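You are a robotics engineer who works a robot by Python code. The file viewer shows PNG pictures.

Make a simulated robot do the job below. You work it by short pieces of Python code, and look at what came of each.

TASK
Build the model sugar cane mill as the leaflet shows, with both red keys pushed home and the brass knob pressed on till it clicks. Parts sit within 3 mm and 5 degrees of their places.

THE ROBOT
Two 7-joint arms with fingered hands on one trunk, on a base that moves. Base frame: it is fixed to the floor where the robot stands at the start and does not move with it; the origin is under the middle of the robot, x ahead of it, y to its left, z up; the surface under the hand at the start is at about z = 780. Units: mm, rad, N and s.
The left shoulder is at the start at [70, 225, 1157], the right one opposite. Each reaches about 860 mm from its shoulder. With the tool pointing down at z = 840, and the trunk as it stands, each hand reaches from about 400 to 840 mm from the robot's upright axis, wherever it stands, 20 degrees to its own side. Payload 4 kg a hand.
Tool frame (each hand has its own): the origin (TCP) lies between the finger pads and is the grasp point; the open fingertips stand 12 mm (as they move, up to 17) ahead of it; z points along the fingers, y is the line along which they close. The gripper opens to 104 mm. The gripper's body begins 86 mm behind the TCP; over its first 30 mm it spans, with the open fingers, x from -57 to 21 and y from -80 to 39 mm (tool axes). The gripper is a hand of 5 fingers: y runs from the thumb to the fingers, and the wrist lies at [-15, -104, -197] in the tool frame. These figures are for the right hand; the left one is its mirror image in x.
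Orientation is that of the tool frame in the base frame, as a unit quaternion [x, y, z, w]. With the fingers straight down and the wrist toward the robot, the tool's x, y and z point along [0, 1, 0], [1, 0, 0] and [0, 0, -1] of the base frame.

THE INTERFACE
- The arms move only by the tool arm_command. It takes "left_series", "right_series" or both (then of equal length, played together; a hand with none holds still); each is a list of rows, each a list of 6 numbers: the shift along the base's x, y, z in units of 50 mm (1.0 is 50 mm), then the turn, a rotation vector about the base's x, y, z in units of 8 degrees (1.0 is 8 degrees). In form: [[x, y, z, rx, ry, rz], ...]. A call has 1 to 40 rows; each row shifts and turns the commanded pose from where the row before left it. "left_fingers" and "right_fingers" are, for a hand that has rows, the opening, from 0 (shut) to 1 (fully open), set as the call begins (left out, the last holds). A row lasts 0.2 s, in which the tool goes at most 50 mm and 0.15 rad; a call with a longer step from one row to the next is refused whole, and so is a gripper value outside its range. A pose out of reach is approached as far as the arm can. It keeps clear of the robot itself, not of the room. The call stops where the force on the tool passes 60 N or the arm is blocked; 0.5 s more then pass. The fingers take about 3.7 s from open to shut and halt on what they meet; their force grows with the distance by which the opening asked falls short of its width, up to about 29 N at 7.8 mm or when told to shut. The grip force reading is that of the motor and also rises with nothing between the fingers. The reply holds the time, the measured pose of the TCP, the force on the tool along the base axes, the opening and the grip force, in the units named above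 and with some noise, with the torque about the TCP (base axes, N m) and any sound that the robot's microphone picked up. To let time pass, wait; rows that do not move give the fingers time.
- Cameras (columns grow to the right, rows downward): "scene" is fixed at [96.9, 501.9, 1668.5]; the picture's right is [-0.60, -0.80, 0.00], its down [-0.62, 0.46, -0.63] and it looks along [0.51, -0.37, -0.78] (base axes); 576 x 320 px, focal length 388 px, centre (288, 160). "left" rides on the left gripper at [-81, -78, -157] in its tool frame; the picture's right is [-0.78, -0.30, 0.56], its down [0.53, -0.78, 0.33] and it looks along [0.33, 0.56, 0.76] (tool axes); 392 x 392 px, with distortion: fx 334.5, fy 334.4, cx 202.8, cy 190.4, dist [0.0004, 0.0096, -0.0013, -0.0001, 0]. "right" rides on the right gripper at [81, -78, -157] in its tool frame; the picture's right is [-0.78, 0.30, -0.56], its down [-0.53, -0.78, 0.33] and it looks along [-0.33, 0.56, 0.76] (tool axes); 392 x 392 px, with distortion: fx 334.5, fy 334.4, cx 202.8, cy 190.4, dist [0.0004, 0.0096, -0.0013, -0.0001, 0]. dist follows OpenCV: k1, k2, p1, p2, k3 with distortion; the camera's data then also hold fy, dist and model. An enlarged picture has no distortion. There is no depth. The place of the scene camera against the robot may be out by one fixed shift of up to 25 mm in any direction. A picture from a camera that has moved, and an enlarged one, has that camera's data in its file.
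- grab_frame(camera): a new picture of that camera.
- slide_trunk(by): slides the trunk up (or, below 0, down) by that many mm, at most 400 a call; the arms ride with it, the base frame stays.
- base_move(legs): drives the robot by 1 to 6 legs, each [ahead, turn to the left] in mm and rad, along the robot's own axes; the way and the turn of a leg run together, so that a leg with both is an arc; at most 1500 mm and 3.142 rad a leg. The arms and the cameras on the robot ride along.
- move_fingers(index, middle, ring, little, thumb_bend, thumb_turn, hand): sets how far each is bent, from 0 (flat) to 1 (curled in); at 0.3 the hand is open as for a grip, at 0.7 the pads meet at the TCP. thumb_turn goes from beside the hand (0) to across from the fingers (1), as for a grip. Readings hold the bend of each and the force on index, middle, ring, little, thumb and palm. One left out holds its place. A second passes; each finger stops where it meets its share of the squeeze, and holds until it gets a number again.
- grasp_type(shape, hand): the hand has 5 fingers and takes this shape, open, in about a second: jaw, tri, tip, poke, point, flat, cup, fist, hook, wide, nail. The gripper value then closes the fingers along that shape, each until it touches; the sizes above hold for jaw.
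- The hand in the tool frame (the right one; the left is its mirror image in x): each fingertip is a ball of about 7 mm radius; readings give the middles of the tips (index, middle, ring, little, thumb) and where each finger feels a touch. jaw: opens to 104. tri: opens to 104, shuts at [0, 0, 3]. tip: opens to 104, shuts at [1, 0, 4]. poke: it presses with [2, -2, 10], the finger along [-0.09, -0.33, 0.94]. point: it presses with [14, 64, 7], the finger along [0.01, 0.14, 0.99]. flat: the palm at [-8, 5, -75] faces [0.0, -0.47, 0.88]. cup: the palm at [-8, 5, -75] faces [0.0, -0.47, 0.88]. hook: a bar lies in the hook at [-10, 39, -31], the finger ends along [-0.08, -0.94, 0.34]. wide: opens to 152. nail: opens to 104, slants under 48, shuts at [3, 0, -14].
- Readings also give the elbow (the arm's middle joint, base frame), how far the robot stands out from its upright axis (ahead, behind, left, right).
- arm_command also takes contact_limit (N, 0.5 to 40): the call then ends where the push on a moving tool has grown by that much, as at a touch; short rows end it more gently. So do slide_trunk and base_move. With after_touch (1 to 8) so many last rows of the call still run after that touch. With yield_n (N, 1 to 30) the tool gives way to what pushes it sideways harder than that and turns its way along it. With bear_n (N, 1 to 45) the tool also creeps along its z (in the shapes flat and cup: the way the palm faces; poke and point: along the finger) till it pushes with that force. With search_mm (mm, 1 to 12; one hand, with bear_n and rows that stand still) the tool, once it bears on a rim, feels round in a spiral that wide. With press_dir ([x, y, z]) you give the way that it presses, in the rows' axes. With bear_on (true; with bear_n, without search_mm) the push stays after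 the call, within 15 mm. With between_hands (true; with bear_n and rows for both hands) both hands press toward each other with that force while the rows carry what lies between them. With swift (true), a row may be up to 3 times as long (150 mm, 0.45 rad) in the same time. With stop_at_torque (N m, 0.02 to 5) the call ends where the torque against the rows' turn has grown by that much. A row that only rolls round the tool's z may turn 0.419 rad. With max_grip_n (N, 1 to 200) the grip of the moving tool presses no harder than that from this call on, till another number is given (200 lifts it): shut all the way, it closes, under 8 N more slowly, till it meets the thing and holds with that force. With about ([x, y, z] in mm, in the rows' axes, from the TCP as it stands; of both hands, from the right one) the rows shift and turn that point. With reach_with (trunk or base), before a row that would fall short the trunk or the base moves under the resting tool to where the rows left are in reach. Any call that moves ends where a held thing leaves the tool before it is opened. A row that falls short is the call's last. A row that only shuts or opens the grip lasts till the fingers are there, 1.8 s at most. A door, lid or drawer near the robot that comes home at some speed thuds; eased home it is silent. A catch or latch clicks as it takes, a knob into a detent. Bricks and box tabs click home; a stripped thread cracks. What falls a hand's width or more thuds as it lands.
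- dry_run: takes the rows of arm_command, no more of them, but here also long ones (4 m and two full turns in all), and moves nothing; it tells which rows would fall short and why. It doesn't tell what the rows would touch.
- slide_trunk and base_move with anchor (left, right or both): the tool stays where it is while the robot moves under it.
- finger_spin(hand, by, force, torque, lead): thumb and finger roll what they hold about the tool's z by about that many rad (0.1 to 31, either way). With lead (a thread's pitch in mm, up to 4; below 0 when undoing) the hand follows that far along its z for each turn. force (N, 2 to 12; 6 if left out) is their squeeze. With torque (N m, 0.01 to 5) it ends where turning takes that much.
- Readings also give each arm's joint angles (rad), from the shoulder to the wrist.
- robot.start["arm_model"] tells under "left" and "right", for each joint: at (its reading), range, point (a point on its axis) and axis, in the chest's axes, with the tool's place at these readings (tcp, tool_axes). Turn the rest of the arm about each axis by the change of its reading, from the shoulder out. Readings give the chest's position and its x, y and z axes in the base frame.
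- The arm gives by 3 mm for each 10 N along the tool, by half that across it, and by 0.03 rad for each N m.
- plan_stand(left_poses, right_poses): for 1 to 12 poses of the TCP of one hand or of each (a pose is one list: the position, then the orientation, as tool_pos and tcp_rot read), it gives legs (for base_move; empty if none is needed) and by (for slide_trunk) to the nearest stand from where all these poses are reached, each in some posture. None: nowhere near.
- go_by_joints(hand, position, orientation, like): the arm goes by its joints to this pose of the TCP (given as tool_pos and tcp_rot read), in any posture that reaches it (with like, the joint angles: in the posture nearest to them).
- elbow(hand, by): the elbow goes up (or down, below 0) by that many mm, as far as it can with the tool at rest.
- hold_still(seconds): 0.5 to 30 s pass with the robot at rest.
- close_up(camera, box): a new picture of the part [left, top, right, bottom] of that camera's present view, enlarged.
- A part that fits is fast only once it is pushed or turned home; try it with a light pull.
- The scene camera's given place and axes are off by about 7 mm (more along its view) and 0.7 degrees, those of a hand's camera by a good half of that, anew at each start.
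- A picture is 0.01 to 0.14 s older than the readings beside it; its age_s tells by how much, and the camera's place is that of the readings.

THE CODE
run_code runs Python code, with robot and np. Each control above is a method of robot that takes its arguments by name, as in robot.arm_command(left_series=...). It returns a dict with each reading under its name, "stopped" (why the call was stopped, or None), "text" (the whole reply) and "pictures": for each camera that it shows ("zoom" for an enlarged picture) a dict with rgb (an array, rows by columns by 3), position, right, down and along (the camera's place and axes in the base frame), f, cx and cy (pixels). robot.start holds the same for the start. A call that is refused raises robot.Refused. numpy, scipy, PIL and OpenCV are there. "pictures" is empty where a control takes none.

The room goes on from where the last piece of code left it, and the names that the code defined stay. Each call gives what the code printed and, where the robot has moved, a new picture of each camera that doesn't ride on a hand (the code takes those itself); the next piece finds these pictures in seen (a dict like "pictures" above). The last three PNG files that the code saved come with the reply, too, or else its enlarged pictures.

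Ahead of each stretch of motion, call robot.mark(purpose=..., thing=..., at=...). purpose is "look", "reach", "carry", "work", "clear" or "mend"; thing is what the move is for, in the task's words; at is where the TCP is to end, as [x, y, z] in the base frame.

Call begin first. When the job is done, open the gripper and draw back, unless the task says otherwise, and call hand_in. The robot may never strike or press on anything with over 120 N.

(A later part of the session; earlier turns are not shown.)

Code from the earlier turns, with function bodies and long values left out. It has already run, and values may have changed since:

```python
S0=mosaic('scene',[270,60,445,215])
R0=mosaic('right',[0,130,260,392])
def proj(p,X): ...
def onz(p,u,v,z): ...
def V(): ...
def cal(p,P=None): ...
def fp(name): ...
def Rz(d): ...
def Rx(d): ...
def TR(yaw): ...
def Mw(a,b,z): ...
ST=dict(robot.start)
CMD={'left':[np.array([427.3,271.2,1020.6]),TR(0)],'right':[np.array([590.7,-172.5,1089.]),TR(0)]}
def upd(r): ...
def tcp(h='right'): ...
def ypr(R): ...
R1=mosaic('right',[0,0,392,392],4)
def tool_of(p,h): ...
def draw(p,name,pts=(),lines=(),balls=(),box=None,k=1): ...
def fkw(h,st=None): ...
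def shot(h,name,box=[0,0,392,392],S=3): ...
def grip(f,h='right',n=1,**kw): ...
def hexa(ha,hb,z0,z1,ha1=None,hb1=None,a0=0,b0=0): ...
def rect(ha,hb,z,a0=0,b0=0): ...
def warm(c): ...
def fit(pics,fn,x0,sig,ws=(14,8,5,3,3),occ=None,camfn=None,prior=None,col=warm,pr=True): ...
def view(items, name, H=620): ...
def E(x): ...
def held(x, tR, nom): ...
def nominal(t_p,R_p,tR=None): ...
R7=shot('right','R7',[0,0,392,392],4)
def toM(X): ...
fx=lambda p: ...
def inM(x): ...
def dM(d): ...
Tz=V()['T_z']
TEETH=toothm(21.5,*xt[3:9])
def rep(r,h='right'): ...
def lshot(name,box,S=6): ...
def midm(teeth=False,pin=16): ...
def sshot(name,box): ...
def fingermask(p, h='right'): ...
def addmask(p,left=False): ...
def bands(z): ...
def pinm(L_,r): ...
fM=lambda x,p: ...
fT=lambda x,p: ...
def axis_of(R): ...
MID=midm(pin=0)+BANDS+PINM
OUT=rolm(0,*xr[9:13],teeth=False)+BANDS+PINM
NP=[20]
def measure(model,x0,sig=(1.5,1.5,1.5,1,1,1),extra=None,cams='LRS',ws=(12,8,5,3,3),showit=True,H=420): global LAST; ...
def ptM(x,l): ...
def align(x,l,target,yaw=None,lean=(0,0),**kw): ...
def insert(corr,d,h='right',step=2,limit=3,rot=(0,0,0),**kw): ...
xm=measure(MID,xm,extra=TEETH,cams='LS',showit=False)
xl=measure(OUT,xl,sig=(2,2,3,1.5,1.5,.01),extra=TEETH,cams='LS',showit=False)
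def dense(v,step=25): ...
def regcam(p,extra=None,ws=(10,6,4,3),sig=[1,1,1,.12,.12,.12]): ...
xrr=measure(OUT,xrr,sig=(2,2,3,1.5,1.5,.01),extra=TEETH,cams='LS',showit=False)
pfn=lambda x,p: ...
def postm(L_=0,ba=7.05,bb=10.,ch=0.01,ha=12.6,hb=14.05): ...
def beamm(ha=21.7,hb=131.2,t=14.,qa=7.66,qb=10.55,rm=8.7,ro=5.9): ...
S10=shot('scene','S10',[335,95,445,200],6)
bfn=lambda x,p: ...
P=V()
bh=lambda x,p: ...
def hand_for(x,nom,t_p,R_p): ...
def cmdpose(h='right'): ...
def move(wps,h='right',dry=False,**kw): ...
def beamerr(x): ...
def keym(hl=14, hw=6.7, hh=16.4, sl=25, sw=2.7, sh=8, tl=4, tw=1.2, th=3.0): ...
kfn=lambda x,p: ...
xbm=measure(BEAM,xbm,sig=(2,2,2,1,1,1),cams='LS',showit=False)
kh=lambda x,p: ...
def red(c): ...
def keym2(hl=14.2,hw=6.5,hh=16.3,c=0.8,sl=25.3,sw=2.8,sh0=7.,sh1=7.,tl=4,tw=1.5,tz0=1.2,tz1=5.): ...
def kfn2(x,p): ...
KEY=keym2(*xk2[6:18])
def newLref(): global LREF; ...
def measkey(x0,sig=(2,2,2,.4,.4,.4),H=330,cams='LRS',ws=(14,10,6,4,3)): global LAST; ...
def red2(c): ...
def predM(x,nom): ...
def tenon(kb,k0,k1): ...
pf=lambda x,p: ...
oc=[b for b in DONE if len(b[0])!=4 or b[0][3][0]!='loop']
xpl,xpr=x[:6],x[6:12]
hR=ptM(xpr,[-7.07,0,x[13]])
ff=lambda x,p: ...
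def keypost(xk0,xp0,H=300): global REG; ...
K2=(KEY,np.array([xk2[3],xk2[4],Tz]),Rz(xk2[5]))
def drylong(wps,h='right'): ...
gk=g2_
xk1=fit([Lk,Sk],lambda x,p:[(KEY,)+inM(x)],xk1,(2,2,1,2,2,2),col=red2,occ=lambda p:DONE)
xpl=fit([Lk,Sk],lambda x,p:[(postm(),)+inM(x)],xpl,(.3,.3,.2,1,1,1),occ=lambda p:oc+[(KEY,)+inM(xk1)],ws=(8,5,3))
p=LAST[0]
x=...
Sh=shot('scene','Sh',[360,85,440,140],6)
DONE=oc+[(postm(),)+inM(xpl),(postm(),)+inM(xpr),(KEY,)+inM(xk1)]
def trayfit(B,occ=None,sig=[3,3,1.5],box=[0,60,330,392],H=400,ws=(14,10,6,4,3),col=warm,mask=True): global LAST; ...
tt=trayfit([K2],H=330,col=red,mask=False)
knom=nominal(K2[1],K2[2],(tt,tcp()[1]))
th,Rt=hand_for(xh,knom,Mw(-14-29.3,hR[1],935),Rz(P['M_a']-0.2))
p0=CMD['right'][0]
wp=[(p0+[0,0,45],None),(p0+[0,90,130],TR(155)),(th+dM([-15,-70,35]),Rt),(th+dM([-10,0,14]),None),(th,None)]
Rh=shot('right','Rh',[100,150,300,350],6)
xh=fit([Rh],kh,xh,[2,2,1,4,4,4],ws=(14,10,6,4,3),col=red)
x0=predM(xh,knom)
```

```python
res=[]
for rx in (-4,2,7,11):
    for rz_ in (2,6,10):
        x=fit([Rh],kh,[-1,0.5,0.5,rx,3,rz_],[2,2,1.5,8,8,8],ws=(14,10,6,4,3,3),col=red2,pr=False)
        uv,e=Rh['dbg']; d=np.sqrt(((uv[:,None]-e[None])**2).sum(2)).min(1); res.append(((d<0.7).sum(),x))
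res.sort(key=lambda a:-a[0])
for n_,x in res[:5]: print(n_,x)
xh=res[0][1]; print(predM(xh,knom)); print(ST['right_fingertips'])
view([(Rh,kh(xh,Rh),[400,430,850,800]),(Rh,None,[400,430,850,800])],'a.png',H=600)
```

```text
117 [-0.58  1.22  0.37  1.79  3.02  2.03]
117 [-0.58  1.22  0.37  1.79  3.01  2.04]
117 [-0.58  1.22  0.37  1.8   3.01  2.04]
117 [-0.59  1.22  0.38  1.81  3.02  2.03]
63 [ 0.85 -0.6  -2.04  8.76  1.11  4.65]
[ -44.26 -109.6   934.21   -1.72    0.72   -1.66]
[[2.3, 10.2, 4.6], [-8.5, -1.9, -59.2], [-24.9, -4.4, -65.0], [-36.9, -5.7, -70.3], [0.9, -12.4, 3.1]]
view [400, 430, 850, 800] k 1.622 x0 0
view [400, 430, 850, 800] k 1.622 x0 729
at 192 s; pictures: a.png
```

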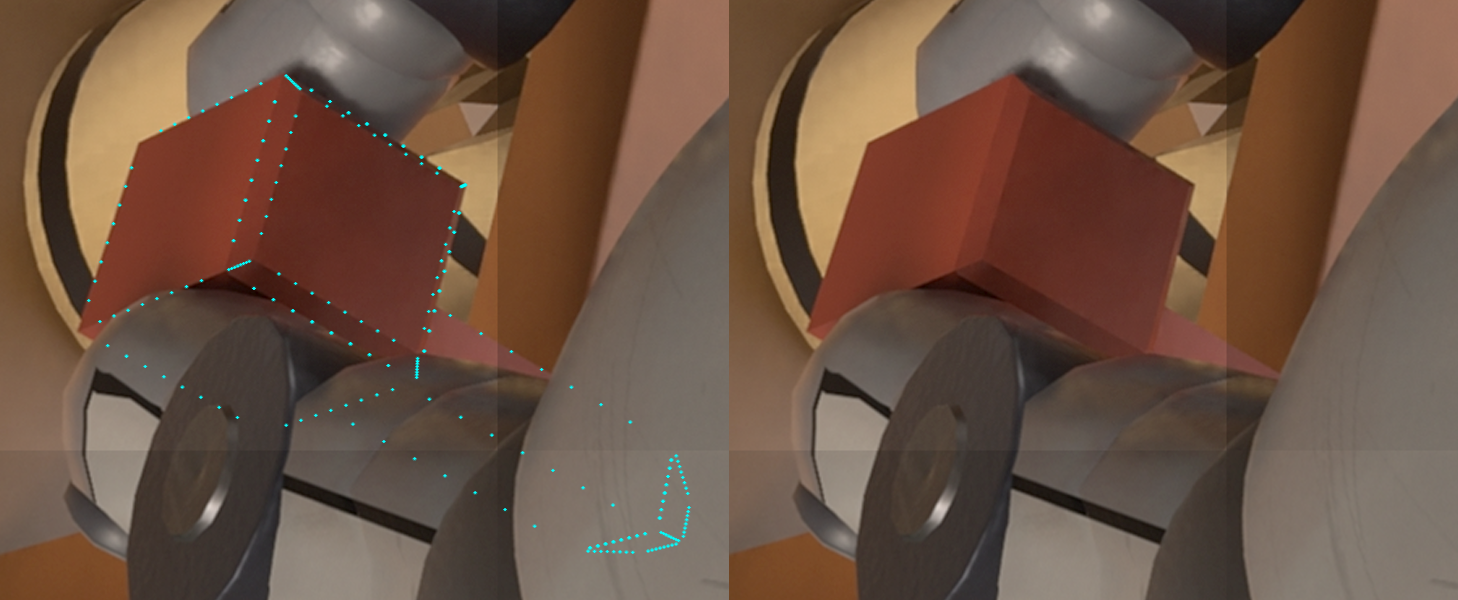

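```python
def score(pics):
    n=0
    for p in pics:
        uv,e=p['dbg']
        if len(e): n+=(np.sqrt(((uv[:,None]-e[None])**2).sum(2)).min(1)<0.8).sum()
    return int(n)
def mfit(pics,fn,x0,sig,jit,n=10,**kw):
    rng=np.random.default_rng(0); res=[]
    for i in range(n):
        x=fit(pics,fn,np.array(x0)+(rng.normal(size=len(x0))*jit if i else 0),sig,prior=x0,pr=False,**kw); res.append((score(pics),x))
    res.sort(key=lambda a:-a[0]); print('scores',[a for a,_ in res],'best',res[0][1]); return res[0][1]
def mkey(x0,sig=(2,2,2,.6,.6,.6),new=True,H=280):
    if new: measkey(x0,sig,H=0)
    x=mfit(LAST,lambda x,p:[(KEY,)+inM(x)],x0,sig,np.array(sig)*0.6,ws=(14,10,6,4,3,3),col=red2,occ=lambda p:[b for b in DONE if len(b[0])<12])
    view([(p,[(KEY,)+inM(x)],None) for p in LAST],'a.png',H=H); print('TIP',ptM(x,[29.3,0,0])); return x
xq=mkey(predM(xh,knom)+[-0.5,1.5,0,0,0,0],new=False)
assert np.abs(xq[3:]).max()<3.5
x0=align(xq,[29.3,0,0],[-10.2,hR[1],932.9],-0.2,vmax=4)
xq=mkey(x0)
```

```text
scores [172, 172, 172, 170, 170, 170, 170, 170, 170, 170] best [ -44.99 -107.73  934.31   -1.54    0.78   -1.59]
view [160, 84, 372, 301] k 1.290 x0 0
view [662, 877, 988, 1152] k 1.018 x0 273
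view [49, 77, 241, 228] k 1.854 x0 604
TIP [ -15.7  -108.55  933.92]
t 192.9 stop: None | right [482.3 269.6 944.1] yaw 112.73 tilt [ 3.51 -0.58] err [ 0.27 -0.03 -1.26] F [0.0, -0.7, -0.6] T [0.03, 0.03, -0.01] w 7.9 ff [8.8, 0.0, 0.1, 0.0, 8.7, 0.0] {'right_touch': [[2.5, 6.2, 4.0], None, None, None, [1.0, -6.9, 2.8]]}
fit [ 0.41 -0.81 -0.14 -0.11  0.   -0.05] sd [0.27 0.28 0.09 0.04 0.05 0.02] n [671] med 0.59
fit [ -38.37 -108.04  932.21    0.16   -0.01   -0.01] sd [0.1  0.11 0.09 0.34 0.35 0.31] n [85, 134, 78] med 0.55
tip [  -9.07 -108.05  932.22]
scores [182, 182, 182, 182, 182, 182, 182, 182, 182, 81] best [ -38.37 -108.04  932.22    0.16   -0.02   -0.02]
view [157, 97, 384, 313] k 1.296 x0 0
view [662, 877, 988, 1152] k 1.018 x0 294
view [46, 73, 239, 222] k 1.879 x0 625
TIP [  -9.07 -108.05  932.23]
at 193 s; pictures: scene, a.png
```

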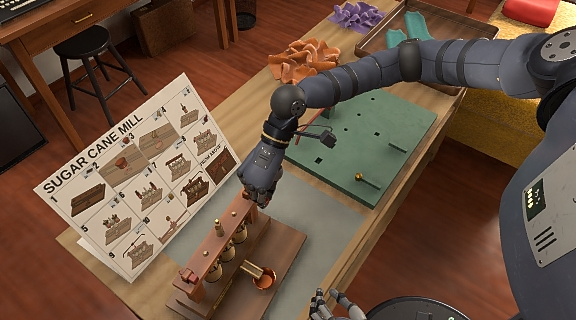

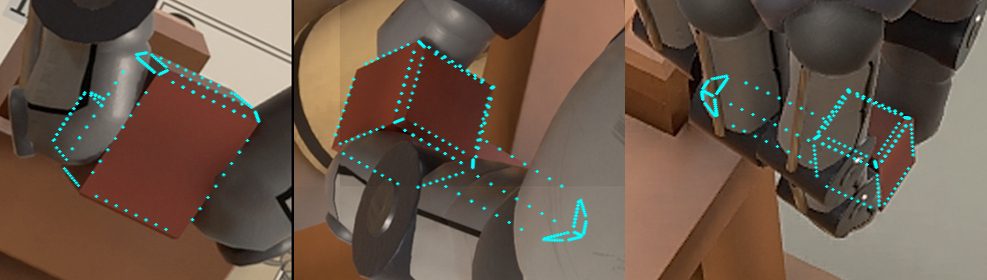

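```python
robot.mark(purpose='work',thing='second red key',at=(CMD['right'][0]+dM([33,-0.3,0.3])).tolist())
t0=tcp()[0]
r=insert([1,-0.3,0.3],[32,0,0.3],step=2,limit=4)
x0=xq.copy(); x0[:3]+=toM(tcp()[0])-toM(t0)
xq=mkey(x0,sig=(2,1,1,1.5,1.5,1.5))
for p in LAST: p['hide']=fingermask(p)
x=fit(LAST,ff,np.r_[xpr,xbm],[.5,.5,.5,2,1,1]*2,ws=(14,10,6,4,3),occ=lambda p:[(KEY,)+inM(xq)]+oc[:-1])
print('tenon face',ptM(x[:6],[-7.07,0,100]),'key',xq[:3])
```

```text
t 196.7 stop: None | right [512.6 283.2 945.9] yaw 112.73 tilt [ 3.48 -0.47] err [ 0.54 -0.12 -0.06] F [-0.4, 0.7, 0.7] T [-0.01, 0.02, 0.0] w 7.9 ff [8.9, 0.0, 0.1, 0.1, 8.8, 0.0] {'right_touch': [[1.8, 6.2, 3.3], None, None, None, [0.6, -7.6, 1.9]]}
went 33.2
fit [-1.62 -1.93  0.61 -0.13  0.1  -0.17] sd [0.14 0.13 0.08 0.02 0.03 0.02] n [880] med 0.56
fit [  -7.   -107.92  932.81    0.06    0.9    -0.36] sd [0.09 0.15 0.09 0.43 0.36 0.38] n [93, 143, 82] med 0.58
tip [  22.29 -108.1   932.35]
scores [205, 205, 205, 205, 205, 205, 205, 159, 78, 75] best [  -7.   -107.92  932.81    0.03    0.9    -0.37]
view [160, 110, 382, 314] k 1.373 x0 0
view [660, 877, 984, 1154] k 1.011 x0 304
view [53, 81, 243, 229] k 1.892 x0 631
TIP [  22.29 -108.11  932.35]
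fit [  -0.17 -108.35  832.23    0.05    0.25   -0.25   -0.18   -0.01  918.17   -0.05   -0.2     0.07] sd [0.12 0.12 0.06 0.08 0.08 0.32 0.07 0.08 0.08 0.05 0.19 0.03] n [102, 236, 65] med 0.32
tenon face [  -6.81 -108.4   932.26] key [  -7.   -107.92  932.81]
at 197 s; pictures: scene, a.png
```

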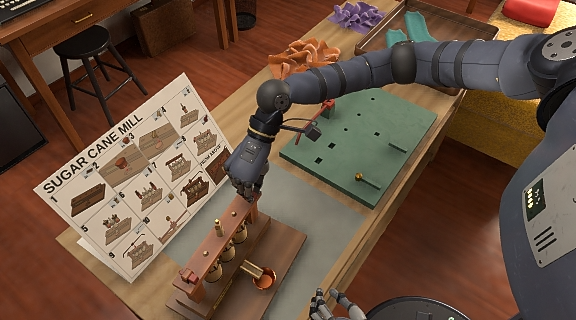

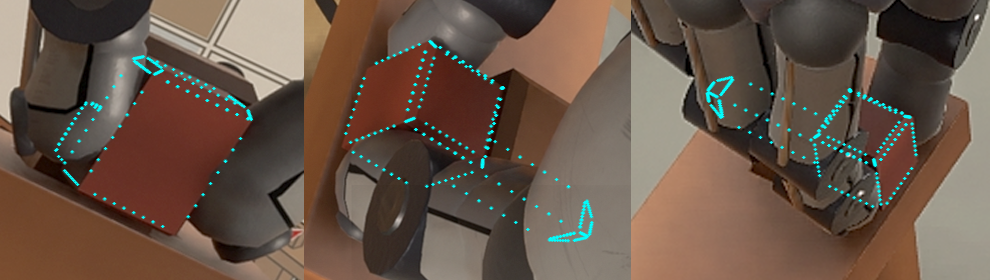

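```python
xk2m=xq.copy(); P=V()
def hubm(h=13.76,H=16.,q=5.6): return [hexa(h,h,0,H),rect(q,q,H)]
def barsm(t,R,zc=8.,r=4.5,L_=145.,sl=0.):
    return [([('fru',14,r,L_,r,0,24)],t+R@[0,0,zc],R@Rx(-s*(90+sl))) for s in (1,-1)]
sfn=lambda x,p:[(hubm(*x[6:9]),x[:3],Rz(x[5])@E([x[3],x[4],0]))]+barsm(x[:3],Rz(x[5])@E([x[3],x[4],0]),x[9],x[10],135,x[11])
Sw=shot('scene','Sw',[270,68,366,150],6)
xs=fit([R0,R7,Sw],sfn,[P['H_x'],P['H_y'],841.3,0,0,16.9,13.76,16,5.6,8,4.5,0],[1,1,2,.3,.3,1,.5,2,.5,3,1,3],ws=(14,12,8,5,3,3),col=red)
view([(R0,sfn(xs,0),[300,150,1200,600]),(Sw,sfn(xs,0),None)],'b.png',H=400)
p0=CMD['right'][0]
robot.mark(purpose='clear',thing='second red key',at=(p0+dM([-5,-50,75])).tolist())
grip(0.24)
r=move([(p0+dM([-4,0,55]),None),(p0+dM([-5,-55,80]),TR(100))],vmax=34,rnd=15)
gs=xs[:3]+[0,0,13]+Rz(17)@[0.7,0,0]; Rs=TR(xs[5]-0.2)
robot.mark(purpose='reach',thing='red lever',at=gs.tolist())
r=upd(robot.grasp_type(shape='tri',hand='right'))
r=move([([640,30,985],TR(50)),(gs+[-8,20,95],Rs),(gs+[0,0,38],None)],f=0.40,vmax=45,still=1)
Lk=lshot('Lk',[300,80,392,160]); Sk=sshot('Sk',[215,165,290,220])
for p in (Lk,Sk): p['hide']=[]
xk2m=fit([Lk,Sk],lambda x,p:[(KEY,)+inM(x)],xk2m,(2,2,1,2,2,2),col=red2,occ=lambda p:DONE)
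xpr=fit([Lk,Sk],lambda x,p:[(postm(),)+inM(x)],xpr,(.3,.3,.2,1,1,1),occ=lambda p:oc+[(KEY,)+inM(xk2m)],ws=(8,5,3)); print('tenon face',ptM(xpr,[-7.07,0,100]))
DONE+=[(KEY,)+inM(xk2m)]
tt=trayfit(sfn(xs,0),H=400,col=red); print((tt-gs)@Rz(17))
```

```text
fit [ 708.09 -116.54  840.68    0.18   -0.08   16.85   13.86   15.94    5.53    8.18    4.29    0.27] sd [0.1  0.07 0.25 0.23 0.26 0.11 0.05 0.24 0.07 0.35 0.05 0.23] n [177, 94, 130] med 0.33
view [300, 150, 1200, 600] k 0.889 x0 0
view [168, 43, 518, 398] k 1.127 x0 800
t 198.2 stop: None | right [512.5 283.  946. ] yaw 112.73 tilt [ 3.51 -0.58] err [ 0.44 -0.32  0.04] F [0.5, -1.0, 0.8] T [0.04, -0.05, -0.01] w 25.2 ff [0.1, 0.1, 0.0, 0.0, 0.1, 0.0] {'right_mean force': [-0.1, -0.01, 0.08]}
tips [[0.4, 20.3, 3.9], [-8.6, -3.8, -47.3], [0.2, -20.4, 2.7]]
t 199.9 stop: None | right [ 531.3  231.3 1025.5] yaw 100.33 tilt [0.11 0.01] err [ 0.5  -0.07 -0.46] F [-0.7, 0.0, 0.0] T [-0.01, -0.01, 0.02] w 25.1 ff [0.0, 0.0, 0.0, 0.0, 0.0, 0.0] {}
t 204.4 stop: None | right [ 708.7 -117.5  890.5] yaw 16.67 tilt [ 0.41 -0.02] err [-0.06 -1.17 -1.18] F [-0.5, 0.4, 0.6] T [-0.01, -0.02, 0.0] w 41.9 ff [0.0, 0.0, 0.0, 0.0, 0.0, 0.0] {}
fit [  -7.19 -107.97  932.01   -0.02   -0.17   -1.08] sd [0.09 0.09 0.07 0.4  0.29 0.26] n [129, 222] med 0.39
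fit [  -0.21 -108.34  832.21   -0.04    0.12   -0.32] sd [0.24 0.22 0.04 0.12 0.13 0.4 ] n [106, 150] med 0.50
tenon face [  -7.06 -108.23  932.22]
fit [-0.59 -0.24  1.37] sd [0.29 0.14 0.58] n [123] med 0.19
view [0, 313, 1210, 1143] k 0.482 x0 0
true tcp [ 709.29 -117.26  889.13] cmd [ 708.76 -116.33  891.68]
[ 0.23 -1.04 35.45]
at 204 s; pictures: scene, b.png, a.png
```

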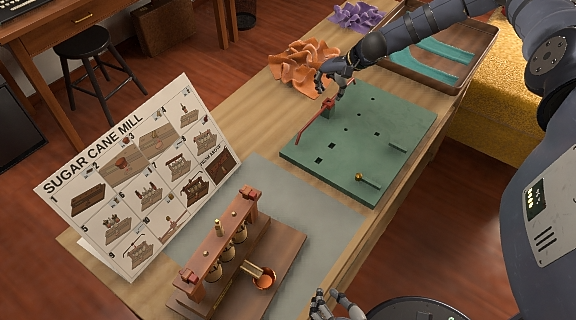

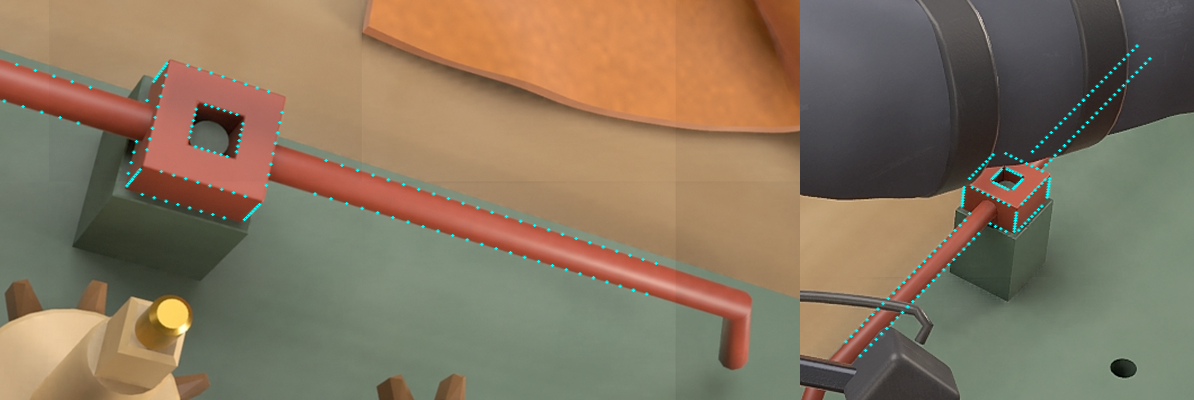

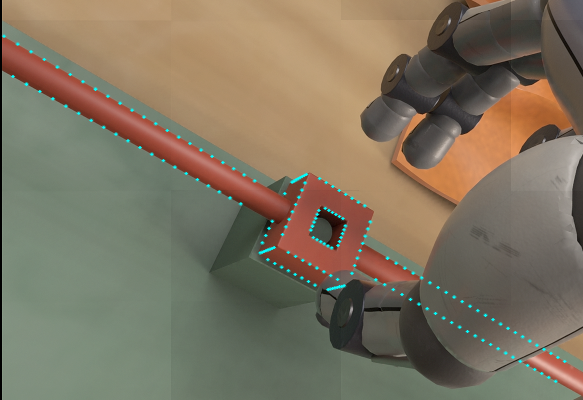

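```python
r=move([(gs+Rz(17)@[0,0.5,0.8],None)],vmax=12,still=1)
tt=trayfit(sfn(xs,0),H=300,col=red); e=(tt-gs)@Rz(17); print(e)
assert np.linalg.norm(e[:2])<2.2 and abs(e[2])<2.6
r=grip(0.1,max_grip_n=18)
assert min(np.array(ST['right_finger forces'])[[0,1,4]])>3
snom=nominal(xs[:3],Rz(xs[5]),(tt,tcp()[1]))
robot.mark(purpose='carry',thing='red lever',at=Mw(0,0,971.3).tolist())
p0=CMD['right'][0]
r=move([(p0+[0,0,26],None)],vmax=8)
def sweepB(t,R): return [(hubm(*xs[6:9]),t,R)]+barsm(t,R,xs[9],xs[10],135,0)
sh_=lambda x,p:sweepB(*held(x,p['tcpR'],snom))
Rh=shot('right','Rh',[0,0,392,392],4); addmask(Rh)
xh=mfit([Rh],sh_,np.zeros(6),[2,2,1,2,2,2],np.array([1,1,.5,1,1,1]),n=6,ws=(24,16,10,6,4,3),col=red)
view([(Rh,sh_(xh,Rh),None)],'a.png',H=400)
D0=DONE; DONE=[b for b in D0 if len(b[0])!=len(MID+TEETH)]
xm=measure(MID,xm,extra=TEETH,cams='LS',showit=False)
xm[5]=fit(LAST,fT,xm,[.01,.01,.01,.01,.01,4],ws=(8,6,4,3),occ=lambda p:[(MID,)+inM(xm)]+DONE)[5]; print(ptM(xm,[0,0,141.4]))
DONE+=[(MID+TEETH,)+inM(xm)]
u=proj(fx(LAST[0]),Mw(0,0,972)); view([(LAST[0],[(MID,)+inM(xm)],[u[0]-90,u[1]-90,u[0]+90,u[1]+110])],'b.png',H=400)
```

```text
t 205.9 stop: None | right [ 707.9 -116.3  854. ] yaw 16.83 tilt [ 0.41 -0.02] err [-0.72 -0.45 -0.48] F [0.3, 0.4, -0.2] T [-0.03, 0.0, 0.04] w 41.9 ff [0.0, 0.0, 0.1, 0.0, 0.0, 0.1] {}
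fit [-1.24  0.32  0.99] sd [0.28 0.14 0.46] n [124] med 0.43
view [0, 180, 1320, 1144] k 0.311 x0 0
true tcp [ 709.14 -116.62  853.01] cmd [ 708.62 -115.85  854.48]
[ 0.28 -0.39 -0.67]
t 207.2 stop: None | right [ 707.9 -116.4  854.3] yaw 16.67 tilt [ 0.41 -0.02] err [-0.72 -0.55 -0.18] F [0.9, 0.4, 0.0] T [0.02, 0.0, 0.02] w 20.9 ff [8.9, 8.3, 0.1, 0.1, 17.1, 0.0] {'right_mean force': [0.16, 0.13, -0.09], 'right_touch': [[8.0, 13.4, 3.8], [-8.9, 12.8, 4.6], None, None, [-0.6, -14.9, 1.2]]}
tips [[8.3, 17.5, 3.5], [-9.5, 17.9, 4.4], [0.1, -19.4, 3.7]]
t 208.8 stop: None | right [ 708.4 -116.9  879.7] yaw 16.67 tilt [ 0.41 -0.02] err [-0.22 -1.05 -0.78] F [0.1, 0.5, 0.2] T [0.03, 0.01, 0.03] w 20.6 ff [8.7, 8.5, 0.0, 0.0, 17.4, 0.0] {'right_touch': [[8.1, 13.7, 4.2], [-9.3, 12.5, 4.9], None, None, [0.6, -15.7, 2.8]]}
scores [87, 87, 87, 87, 87, 87] best [ 0.15 -0.37  0.05 -0.68 -0.51  0.19]
view [0, 430, 1383, 1380] k 0.421 x0 0
fit [  0.5   -0.08 832.28   0.    -0.23  28.48] sd [0.14 0.08 0.03 0.05 0.07 0.67] n [293, 205] med 0.45
lean [-0.22 -0.06]
fit [  0.5   -0.08 832.28  -0.    -0.23  29.02] sd [0.01 0.01 0.01 0.01 0.01 0.09] n [642, 406] med 1.18
[ -0.05  -0.22 973.68]
view [466, 128, 646, 328] k 2.000 x0 0
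at 209 s; pictures: scene, a.png, b.png
```

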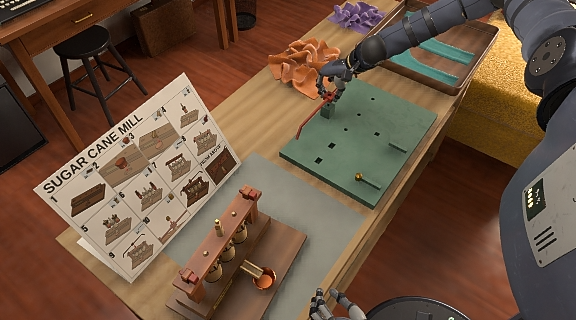

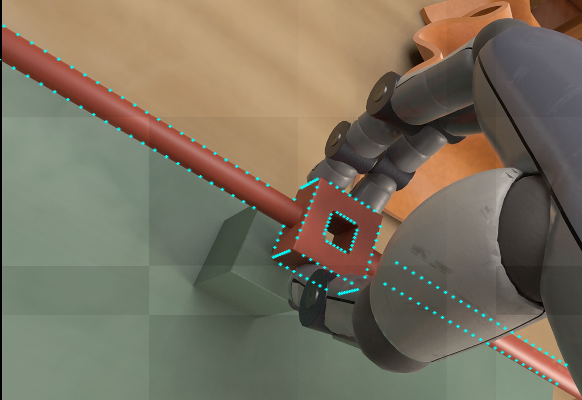

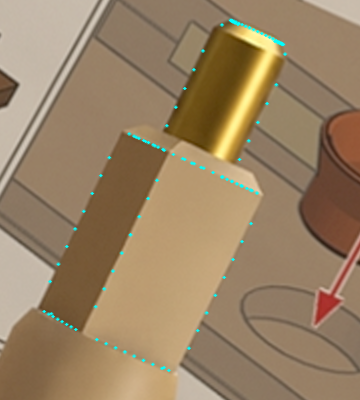

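```python
th,Rt=hand_for(xh,snom,Mw(0,-0.2,991),Rz(P['M_a']+28.8-0.2)); print(th,ypr(Rt))
p0=CMD['right'][0]
wp=[(p0+[-15,30,100],None),([590,130,1048],TR(36)),(th+dM([5,-15,42]),Rt),(th+[0,0,20],None),(th,None)]
r=move(wp,vmax=36,rnd=18,still=1)
def msweep(x0,H=300,sig=(2,2,2,1,1,1)):
    NP[0]+=1;n=NP[0]; B=sweepB(*inM(x0))
    pics=[lshot(f'L{n}',[130,0,392,130]),shot('right',f'R{n}',[0,0,392,392],4),sshot(f'S{n}',[160,180,270,310])]
    for p in pics: addmask(p)
    regcam(pics[1],B+DONE)
    x=mfit(pics,lambda x,p:sweepB(*inM(x)),x0,sig,np.array(sig)*0.5,n=5,ws=(16,12,8,5,3,3),col=red2,occ=lambda p:[b for b in DONE if len(b[0])<12])
    print('lean',axis_of(inM(x)[1])); global LAST; LAST=pics
    it=[]
    for p in pics:
        u=proj(fx(p),Mw(*x[:3])); m=150 if p['cam']!='scene' else 110; it.append((p,sweepB(*inM(x)),[u[0]-m,u[1]-m,u[0]+m,u[1]+m]))
    view(it,'a.png',H=H); return x
xq=msweep(predM(xh,snom),H=400)
```

```text
[ 478.56  386.87 1003.29] (np.float64(53.265626490493624), array([0.34, 1.08]))
t 213.4 stop: None | right [ 477.6  386.3 1002. ] yaw 53.02 tilt [0.58 1.01] err [-0.96 -0.57 -1.29] F [-0.5, -0.5, -0.2] T [0.04, 0.01, 0.01] w 20.6 ff [8.8, 8.6, 0.0, 0.0, 17.3, 0.0] {'right_touch': [[8.7, 14.2, 3.7], [-8.5, 13.3, 4.2], None, None, [-0.3, -15.2, 3.0]]}
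fit [-0.08 -0.59 -0.6  -0.1   0.02 -0.1 ] sd [0.19 0.19 0.1  0.04 0.04 0.02] n [688] med 0.76
scores [166, 166, 165, 165, 165] best [ -1.96   0.08 990.78   0.57   0.23  28.59]
lean [ 0.35 -0.49]
view [855, 5, 1155, 305] k 1.333 x0 0
view [599, 852, 899, 1152] k 1.333 x0 400
view [231, 128, 451, 348] k 1.818 x0 800
at 213 s; pictures: scene, a.png
```

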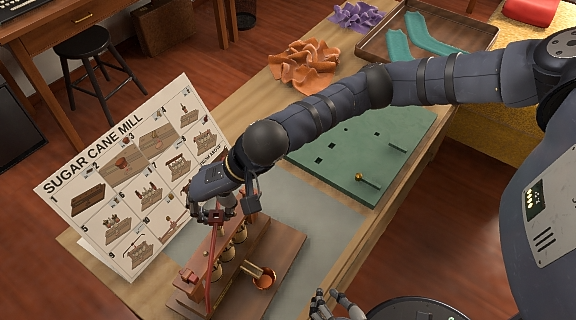

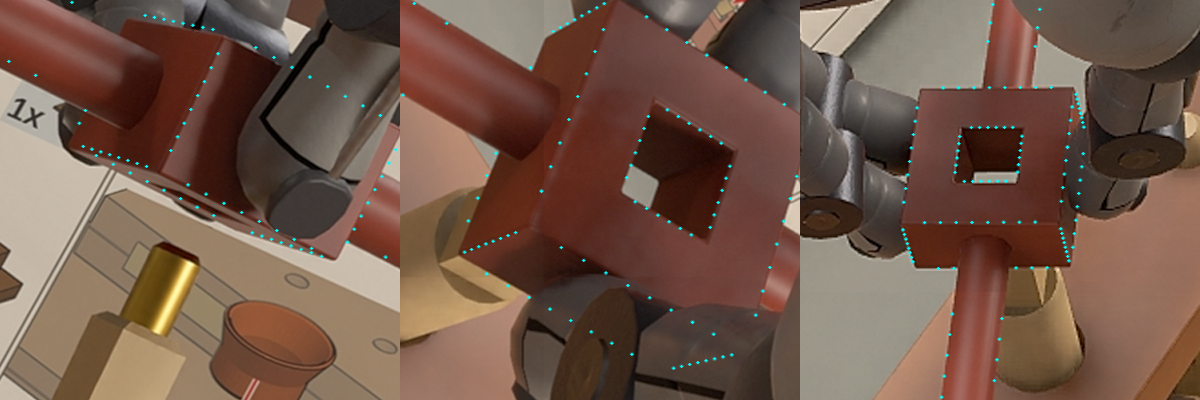

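```python
t0=tcp()[0]
r=insert([1.9,-0.3,-2],[0,0,-11.3],rot=(-0.45,-0.3,0.2),step=2.5,limit=2.5)
xq=msweep(np.array([0,-0.2,xq[2]+tcp()[0][2]-t0[2],0,0,28.8]),H=300)
c=np.array([-0.05,-0.22])-xq[:2]
if r['stopped'] is None and np.abs(c).max()<1.4 and xq[2]>975.2:
    t0=tcp()[0]
    r=insert([c[0],c[1],-0.4],[0,0,958.3-xq[2]-0.8],step=2,limit=3)
    xq=msweep(np.array([0,-0.2,xq[2]+tcp()[0][2]-t0[2],0,0,28.8]),H=400)
```

```text
t 214.9 stop: None | right [480.3 386.6 988.6] yaw 53.53 tilt [0.32 0.62] err [-0.11 -0.8  -1.39] F [-0.2, 0.0, 0.1] T [0.01, -0.01, 0.01] w 20.6 ff [8.8, 8.6, 0.0, 0.0, 17.4, 0.0] {'right_touch': [[8.4, 12.8, 3.8], [-9.5, 13.0, 3.6], None, None, [0.4, -16.0, 2.1]]}
went 13.4
fit [-0.18 -1.11 -0.08 -0.09  0.03 -0.1 ] sd [0.19 0.2  0.1  0.04 0.04 0.02] n [638] med 0.73
scores [172, 170, 170, 170, 100] best [  1.14  -0.42 976.98   0.19   0.51  29.13]
lean [ 0.53 -0.06]
view [818, 89, 1118, 389] k 1.000 x0 0
view [599, 853, 899, 1153] k 1.000 x0 300
view [230, 144, 450, 364] k 1.364 x0 600
t 217.4 stop: None | right [478.4 388.1 970.7] yaw 53.75 tilt [0.25 0.4 ] err [-0.84  1.02  0.59] F [-0.3, -0.3, 1.1] T [-0.03, 0.0, 0.0] w 20.6 ff [9.0, 8.6, 0.1, 0.0, 17.5, 0.0] {'right_touch': [[7.3, 13.0, 4.6], [-9.1, 12.3, 4.1], None, None, [-0.8, -14.9, 3.5]]}
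went 17.9
fit [-0.33 -0.06  0.23 -0.13 -0.03  0.05] sd [0.15 0.17 0.1  0.04 0.04 0.02] n [671] med 0.77
scores [151, 146, 136, 113, 112] best [ -0.11   0.92 957.98   0.36   0.2   29.47]
lean [ 0.29 -0.3 ]
view [759, 193, 1059, 493] k 1.333 x0 0
view [600, 852, 900, 1152] k 1.333 x0 400
view [239, 176, 459, 396] k 1.818 x0 800
at 217 s; pictures: scene, a.png
```

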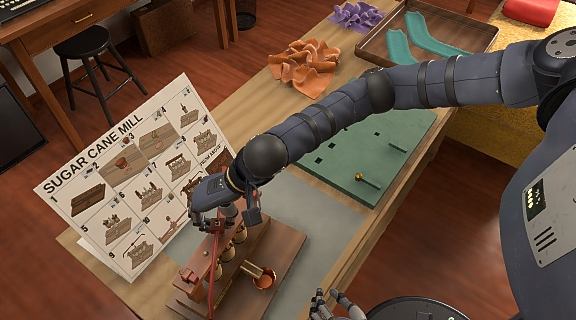

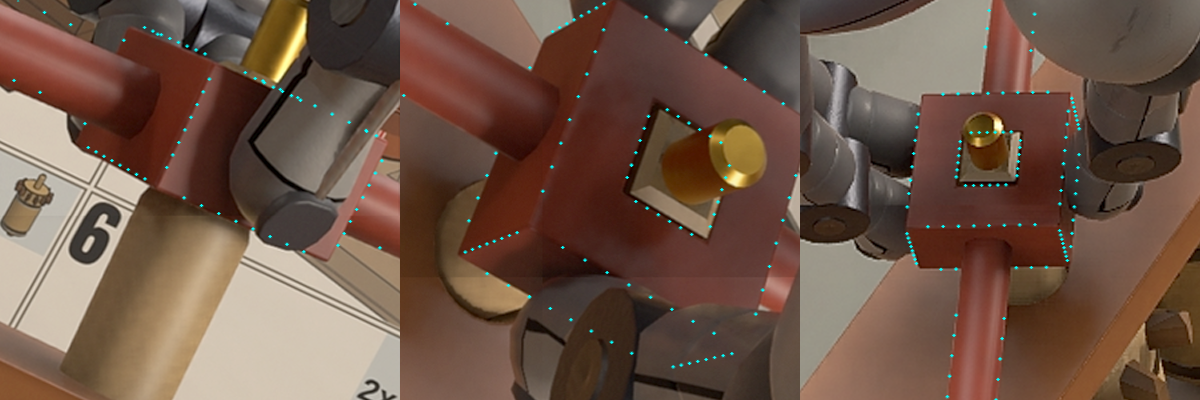

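```python
xsw=xq.copy()
def knobm(r=9.2,h=16.,r1=4.,H=21.2): return [('fru',0,r,h,r,3),('fru',h,r,H,r1,2,4)]
def brass(c): return (c[...,2]<0.55*c[...,1])&(c[...,0]>0.8*c[...,1])&(c[...,0]<1.7*c[...,1])
nf=lambda x,p:[(knobm(*x[2:6]),np.array([x[0],x[1],Tz]),np.eye(3))]
xn=fit([R1,R7,S10],nf,list(fp('knob')[:2])+[9.2,16,4,21.2],[1,1,1,2,1,1],ws=(10,8,5,3,3),col=brass)
for p,uvs in ((R7,[(498,341),(481,362),(652,490),(667,468)]),(S0,[(561,699),(672,757),(658,770),(551,713)]),(R1,[(46,1161)])):
    print([((onz(cal(p),*uv,813)-[xn[0],xn[1],0])@Rz(16.8))[:2] for uv in uvs])
view([(R7,nf(xn,0),[600,420,760,570]),(S10,nf(xn,0),[100,440,300,590])],'a.png',H=400)
```

```text
fit [467.39 -22.6    8.92  15.34   4.06  20.65] sd [0.05 0.06 0.05 0.16 0.05 0.15] n [81, 126, 122] med 0.34
[array([-65.25,   0.57]), array([-65.6 ,  -9.13]), array([-10.02,  -9.25]), array([-9.36,  0.79])]
[array([-10.6 ,  -7.51]), array([-66.02,  -8.78]), array([-64.34,   1.16]), array([-10.85,   2.03])]
[array([-9.35, -8.79])]
view [600, 420, 760, 570] k 2.667 x0 0
view [100, 440, 300, 590] k 2.667 x0 426
at 217 s; pictures: a.png
```

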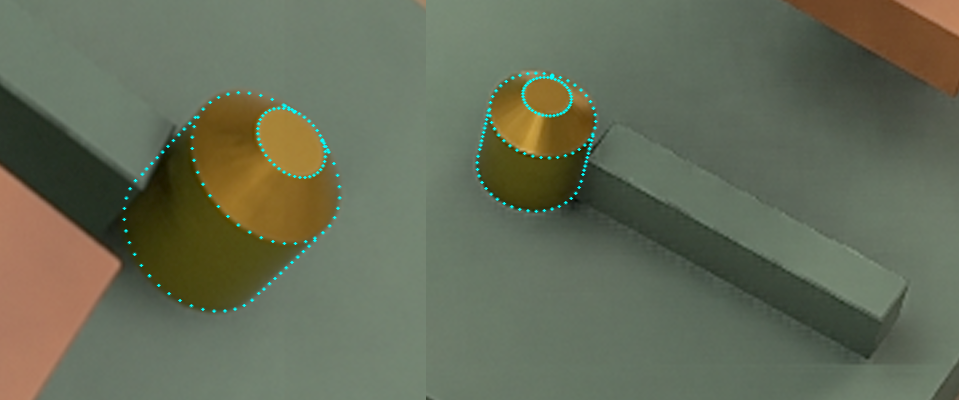

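```python
p0=CMD['right'][0]
KNOB=knobm(*xn[2:6]); KN=(KNOB,np.array([xn[0],xn[1],Tz]),np.eye(3))
gn=KN[1]+[0,0,13.6]+Rz(17)@[0.3,0,0]; yn=103
wp=[(p0+[0,0,62],None),([530,200,1020],TR(80)),(gn+[20,25,105],TR(yn)),(gn+[0,0,38],None)]
print(drylong(wp+[(gn,None),(gn+[5,0,50],None),([530,150,1010],None),(Mw(0,0,1025),TR(110)),(Mw(0,0,985),None)]))
move(wp,vmax=45,dry=True)
robot.mark(purpose='clear',thing='red lever',at=(p0+[0,0,62]).tolist())
grip(0.38)
robot.mark(purpose='reach',thing='brass knob',at=gn.tolist())
r=move(wp,vmax=45,still=1)
NP[0]+=1; pics=[lshot('Lw',[130,0,392,150]),sshot('Sw',[160,180,270,320])]
for p in pics: p['hide']=[]
xsw=fit(pics,lambda x,p:sweepB(*inM(x)),xsw,(2,2,1,1.5,1.5,2),ws=(20,14,8,5,3,3),col=red2,occ=lambda p:[b for b in DONE if len(b[0])<12])
DONE+=sweepB(*inM(xsw))
pin=[('fru',975.3,3.5,983.6,3.5,2,12),('fru',983.6,3.5,984.8,2.5,2,1)]
xpin=fit(pics,lambda x,p:[(pin,Mw(x[0],x[1],x[2]),np.eye(3))],[0,0,0],[1.5,1.5,.5],ws=(8,5,3,3),col=brass)
u=[proj(fx(p),Mw(0,0,975)) for p in pics]
view([(p,[(pin,Mw(*xpin),np.eye(3))]+sweepB(*inM(xsw)),[v[0]-100,v[1]-90,v[0]+100,v[1]+110]) for p,v in zip(pics,u)],'b.png',H=400)
tt=trayfit([KN],H=300,col=brass,mask=False); print((tt-gn)@Rz(17))
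```

```text
every row is in reach
15 rows: every row is in reach
right 
t 218.9 stop: None | right [477.5 386.7 969.3] yaw 53.64 tilt [0.29 0.51] err [-1.74 -0.38 -0.81] F [1.1, -0.3, 0.2] T [0.01, -0.02, 0.0] w 38.3 ff [0.1, 0.1, 0.0, 0.0, 0.1, 0.0] {'right_mean force': [0.2, -0.06, 0.53]}
tips [[8.9, 27.3, 4.3], [-8.9, 27.3, 4.4], [-0.1, -28.0, 2.2]]
t 222.5 stop: None | right [466.8 -22.3 852.5] yaw 103.21 tilt [0.11 0.01] err [-0.88  0.22 -0.91] F [0.2, -0.2, 0.3] T [0.02, 0.01, -0.01] w 38.3 ff [0.1, 0.0, 0.0, 0.0, 0.0, 0.1] {}
fit [ -0.41   0.05 957.6   -0.27   1.07  28.89] sd [0.1  0.09 0.06 0.12 0.43 0.06] n [80, 160] med 0.45
fit [-0.08 -0.15  0.21] sd [0.12 0.07 0.06] n [64, 89] med 0.48
view [860, 159, 1060, 359] k 2.000 x0 0
view [243, 169, 443, 369] k 2.000 x0 400
fit [ 0.27 -1.66  0.53] sd [0.24 0.38 0.77] n [101] med 0.25
view [545, 702, 764, 906] k 1.471 x0 0
true tcp [466.53 -20.64 851.97] cmd [467.68 -22.52 853.41]
[-0.55  2.13 36.56]
at 223 s; pictures: scene, b.png, a.png
```

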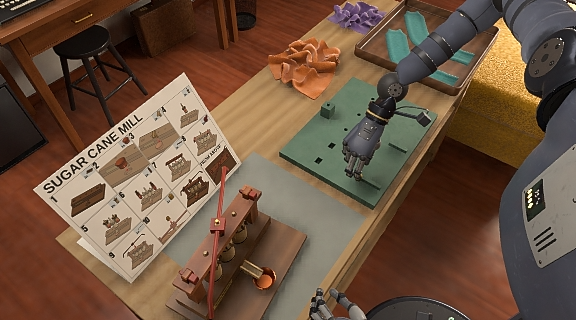

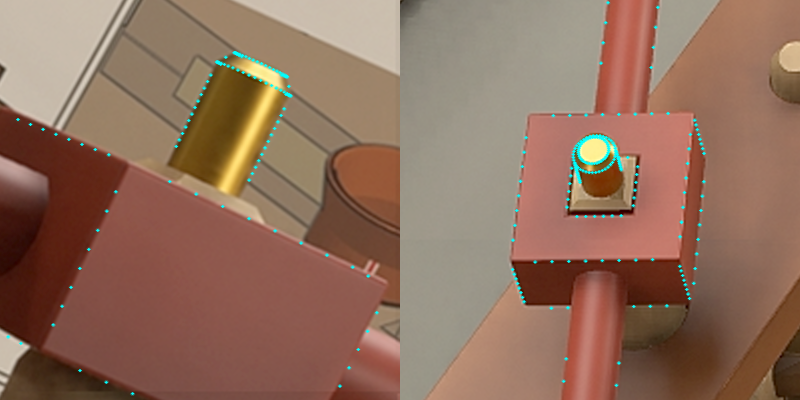

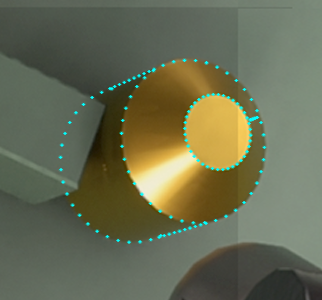

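```python
r=move([(gn+Rz(17)@[0.4,-1.2,0.8],None)],f=0.28,vmax=11,still=1)
tt=trayfit([KN],H=300,col=brass,mask=False); e=(tt-gn)@Rz(17); print(e)
view([(LAST[0],None,[400,450,1000,1050])],'a.png',H=450)
```

```text
t 224.0 stop: None | right [467.4 -23.3 816.5] yaw 103.21 tilt [0.11 0.01] err [-1.01  0.25  0.29] F [0.7, -0.5, 0.4] T [0.03, -0.04, 0.03] w 29.2 ff [0.0, 0.0, 0.0, 0.0, 0.0, 0.1] {}
fit [ 0.48 -0.26  1.37] sd [0.24 0.4  0.64] n [97] med 0.28
view [660, 635, 899, 857] k 1.351 x0 0
true tcp [466.92 -23.04 815.13] cmd [468.41 -23.55 816.21]
[-0.88 -0.27 -0.27]
view [400, 450, 1000, 1050] k 0.750 x0 0
at 224 s; pictures: scene, a.png
```

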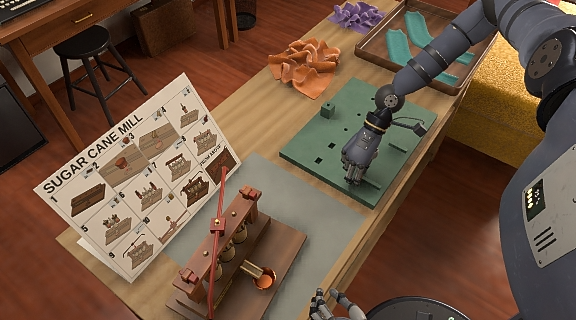

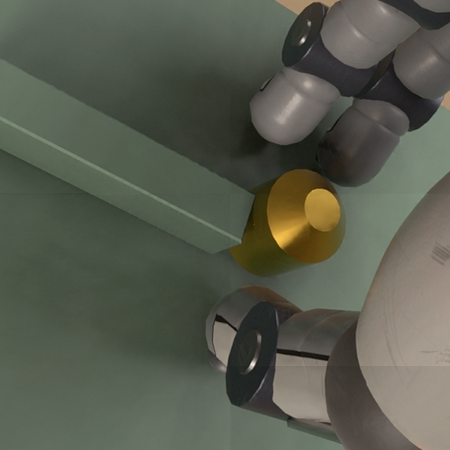

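```python
r=move([(CMD['right'][0]+Rz(17)@[1.0,0,0],None)],f=0.0,still=6,max_grip_n=16); print(ST['right_fingertips'])
assert min(np.array(ST['right_finger forces'])[[0,1,4]])>2
nnom=(np.array([0,0,-13.3]),np.eye(3))
robot.mark(purpose='carry',thing='brass knob',at=Mw(0,0,988).tolist())
p0=CMD['right'][0]
r=move([(p0+Rz(17)@[5,0,40],None)],vmax=14)
nh=lambda x,p:[(KNOB,)+held(x,p['tcpR'],nnom)]
Rh=shot('right','Rh',[130,180,260,310],6)
xh=mfit([Rh],nh,np.zeros(6),[2,2,1,3,3,.01],np.array([1.5,1.5,.5,1,1,0]),n=6,ws=(24,16,10,6,4,3),col=brass)
view([(Rh,nh(xh,Rh),[100,150,600,650])],'a.png',H=450)
```

```text
t 225.9 stop: None | right [467.8 -24.8 815.1] yaw 103.21 tilt [0.11 0.01] err [-1.57 -1.54 -1.11] F [-0.4, 0.5, 0.6] T [0.04, -0.02, 0.02] w 10.3 ff [5.5, 6.6, 0.0, 0.0, 10.1, 0.0] {'right_mean force': [-0.19, 0.02, -0.08], 'right_touch': [[6.5, 9.3, 3.4], [-6.0, 5.3, 2.4], None, None, [0.9, -7.5, 2.4]]}
[[9.6, 12.7, 3.7], [-9.2, 9.5, 5.0], [-23.9, -8.2, -62.3], [-36.9, -7.7, -67.3], [1.1, -12.2, 1.4]]
t 227.2 stop: None | right [472.8 -21.8 856. ] yaw 103.21 tilt [0.11 0.01] err [-1.35 -0.01 -0.21] F [-0.5, -0.2, -0.5] T [-0.03, 0.0, 0.0] w 10.3 ff [5.3, 6.3, 0.1, 0.0, 9.9, 0.1] {'right_touch': [[6.4, 9.5, 2.7], [-6.5, 5.1, 3.1], None, None, [1.2, -8.9, 1.9]]}
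scores [69, 69, 69, 68, 68, 16] best [ 1.19  1.22  0.56 -1.83  5.21 -0.  ]
view [100, 150, 600, 650] k 0.900 x0 0
at 227 s; pictures: scene, a.png
```

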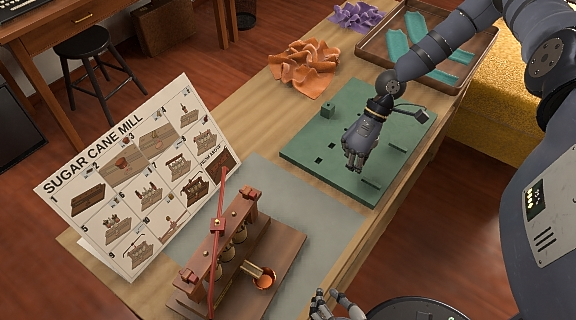

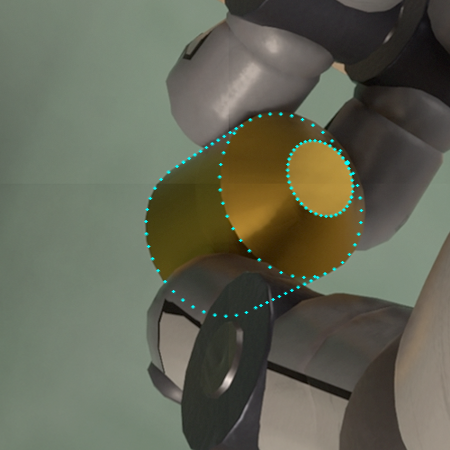

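```python
th,Rt=hand_for(xh,nnom,Mw(xpin[0],xpin[1],994),Rz(100)); print(th,ypr(Rt))
p0=CMD['right'][0]
wp=[(p0+[35,90,100],None),(th+dM([0,-120,28]),Rt),(th+[0,0,22],None),(th,None)]
r=move(wp,vmax=38,rnd=18,still=1)
def mknob(x0,sig=(2,2,2,2,2,.01),H=380):
    NP[0]+=1;n=NP[0]; B=[(KNOB,)+inM(x0)]
    pics=[lshot(f'L{n}',[262,0,327,65]),shot('right',f'R{n}',[0,0,392,392],4),sshot(f'S{n}',[170,190,266,243])]
    for p in pics: addmask(p)
    regcam(pics[1],B+DONE)
    for p in pics: p['hide']=[]
    x=mfit(pics,lambda x,p:[(KNOB,)+inM(x)],x0,sig,np.array(sig)*0.5,n=8,ws=(16,12,8,5,3,3),col=brass)
    print('lean',axis_of(inM(x)[1])); global LAST; LAST=pics
    it=[]
    for p in pics:
        u=proj(fx(p),Mw(*ptM(x,[0,0,4]))); m=130 if p['cam']!='scene' else 80; it.append((p,[(KNOB,)+inM(x),(pin,Mw(*xpin),np.eye(3))],[u[0]-m,u[1]-m,u[0]+m,u[1]+m]))
    view(it,'a.png',H=H); return x
def predK():
    global xh,Rh
    Rh=shot('right','Rh',[130,180,260,310],6)
    xh=mfit([Rh],nh,xh,[2,2,1,4,4,.01],np.array([1,1,.5,1,1,0]),n=6,ws=(16,10,6,4,3),col=brass)
    t,R=held(xh,tcp(),nnom); l=axis_of(R); return np.r_[toM(t),-l[1],l[0],0]
REG=[(MID,)+inM(xm),(OUT,)+inM(xl),(OUT,)+inM(xrr),(postm(),)+inM(xpl),(postm(),)+inM(xpr)]+sweepB(*inM(xsw))
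x0=predK(); print(x0); xq=mknob(x0)
```

```text
[ 479.34  385.31 1006.59] (np.float64(100.00000000482196), array([4.81, 2.71]))
t 230.9 stop: None | right [ 479.3  384.6 1006.5] yaw 100.34 tilt [4.95 2.52] err [-0.04 -0.71 -0.09] F [-0.1, -0.3, 0.0] T [0.0, 0.01, -0.02] w 9.2 ff [6.7, 6.9, 0.0, 0.0, 9.3, 0.0] {'right_touch': [[5.0, 8.8, 3.0], [-6.7, 7.1, 2.8], None, None, [0.1, -6.9, 1.9]]}
scores [65, 63, 60, 23, 20, 20] best [ 1.13  0.31  0.77  1.06  5.39 -0.  ]
[ -0.16  -0.96 994.09   0.6    2.58   0.  ]
fit [-0.93 -0.43  1.08 -0.11  0.08 -0.04] sd [0.13 0.16 0.14 0.03 0.03 0.02] n [668] med 0.50
scores [157, 156, 156, 155, 155, 155, 154, 154] best [ -0.53  -0.45 993.83   1.46   1.81  -0.  ]
lean [ 1.81 -1.46]
view [108, -15, 368, 244] k 1.467 x0 0
view [634, 857, 894, 1117] k 1.462 x0 381
view [195, 83, 355, 243] k 2.375 x0 761
at 231 s; pictures: scene, a.png
```

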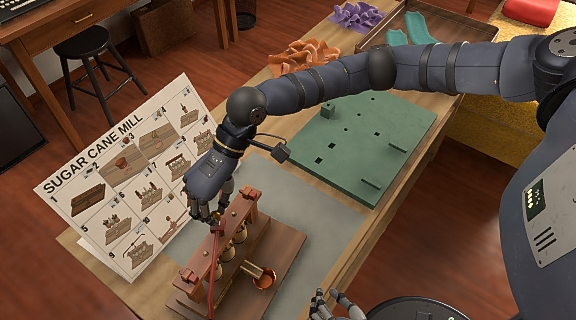

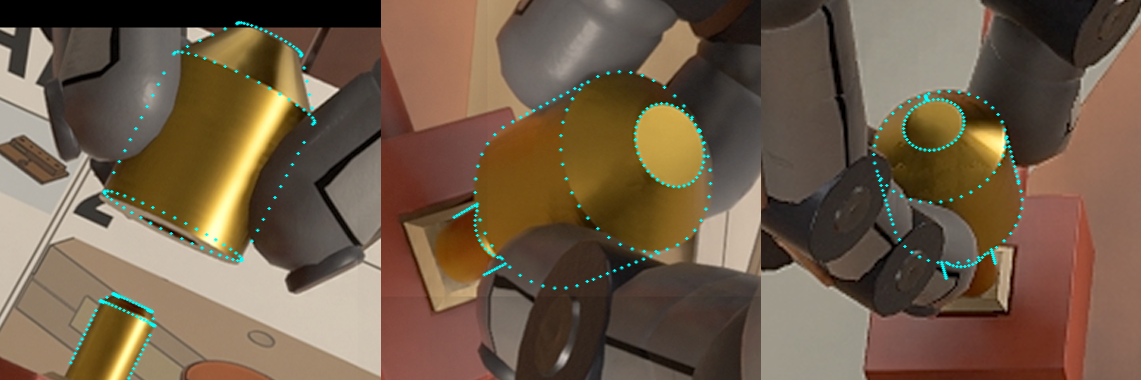

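```python
x0=align(xq,[0,0,0],[xpin[0],xpin[1],988.6],vmax=4)
xq=mknob(x0,sig=(1.5,1.5,1.5,1.5,1.5,.01),H=300)
```

```text
t 231.9 stop: None | right [ 478.7  385.5 1000.8] yaw 100.34 tilt [4.53 0.87] err [-0.42 -0.4  -0.63] F [-0.1, -0.3, -0.1] T [0.03, -0.01, 0.02] w 9.2 ff [6.7, 6.9, 0.0, 0.0, 9.3, 0.0] {'right_touch': [[4.7, 9.2, 2.4], [-7.0, 7.2, 3.7], None, None, [-0.4, -7.2, 1.8]]}
fit [-0.72 -0.7   0.39 -0.04  0.17 -0.09] sd [0.13 0.15 0.13 0.03 0.03 0.02] n [677] med 0.51
scores [157, 152, 151, 151, 151, 151, 151, 148] best [  0.04   0.49 988.85   0.49  -0.52  -0.  ]
lean [-0.52 -0.49]
view [87, 12, 347, 272] k 1.154 x0 0
view [635, 858, 895, 1118] k 1.154 x0 300
view [194, 93, 354, 253] k 1.875 x0 600
at 232 s; pictures: scene, a.png
```

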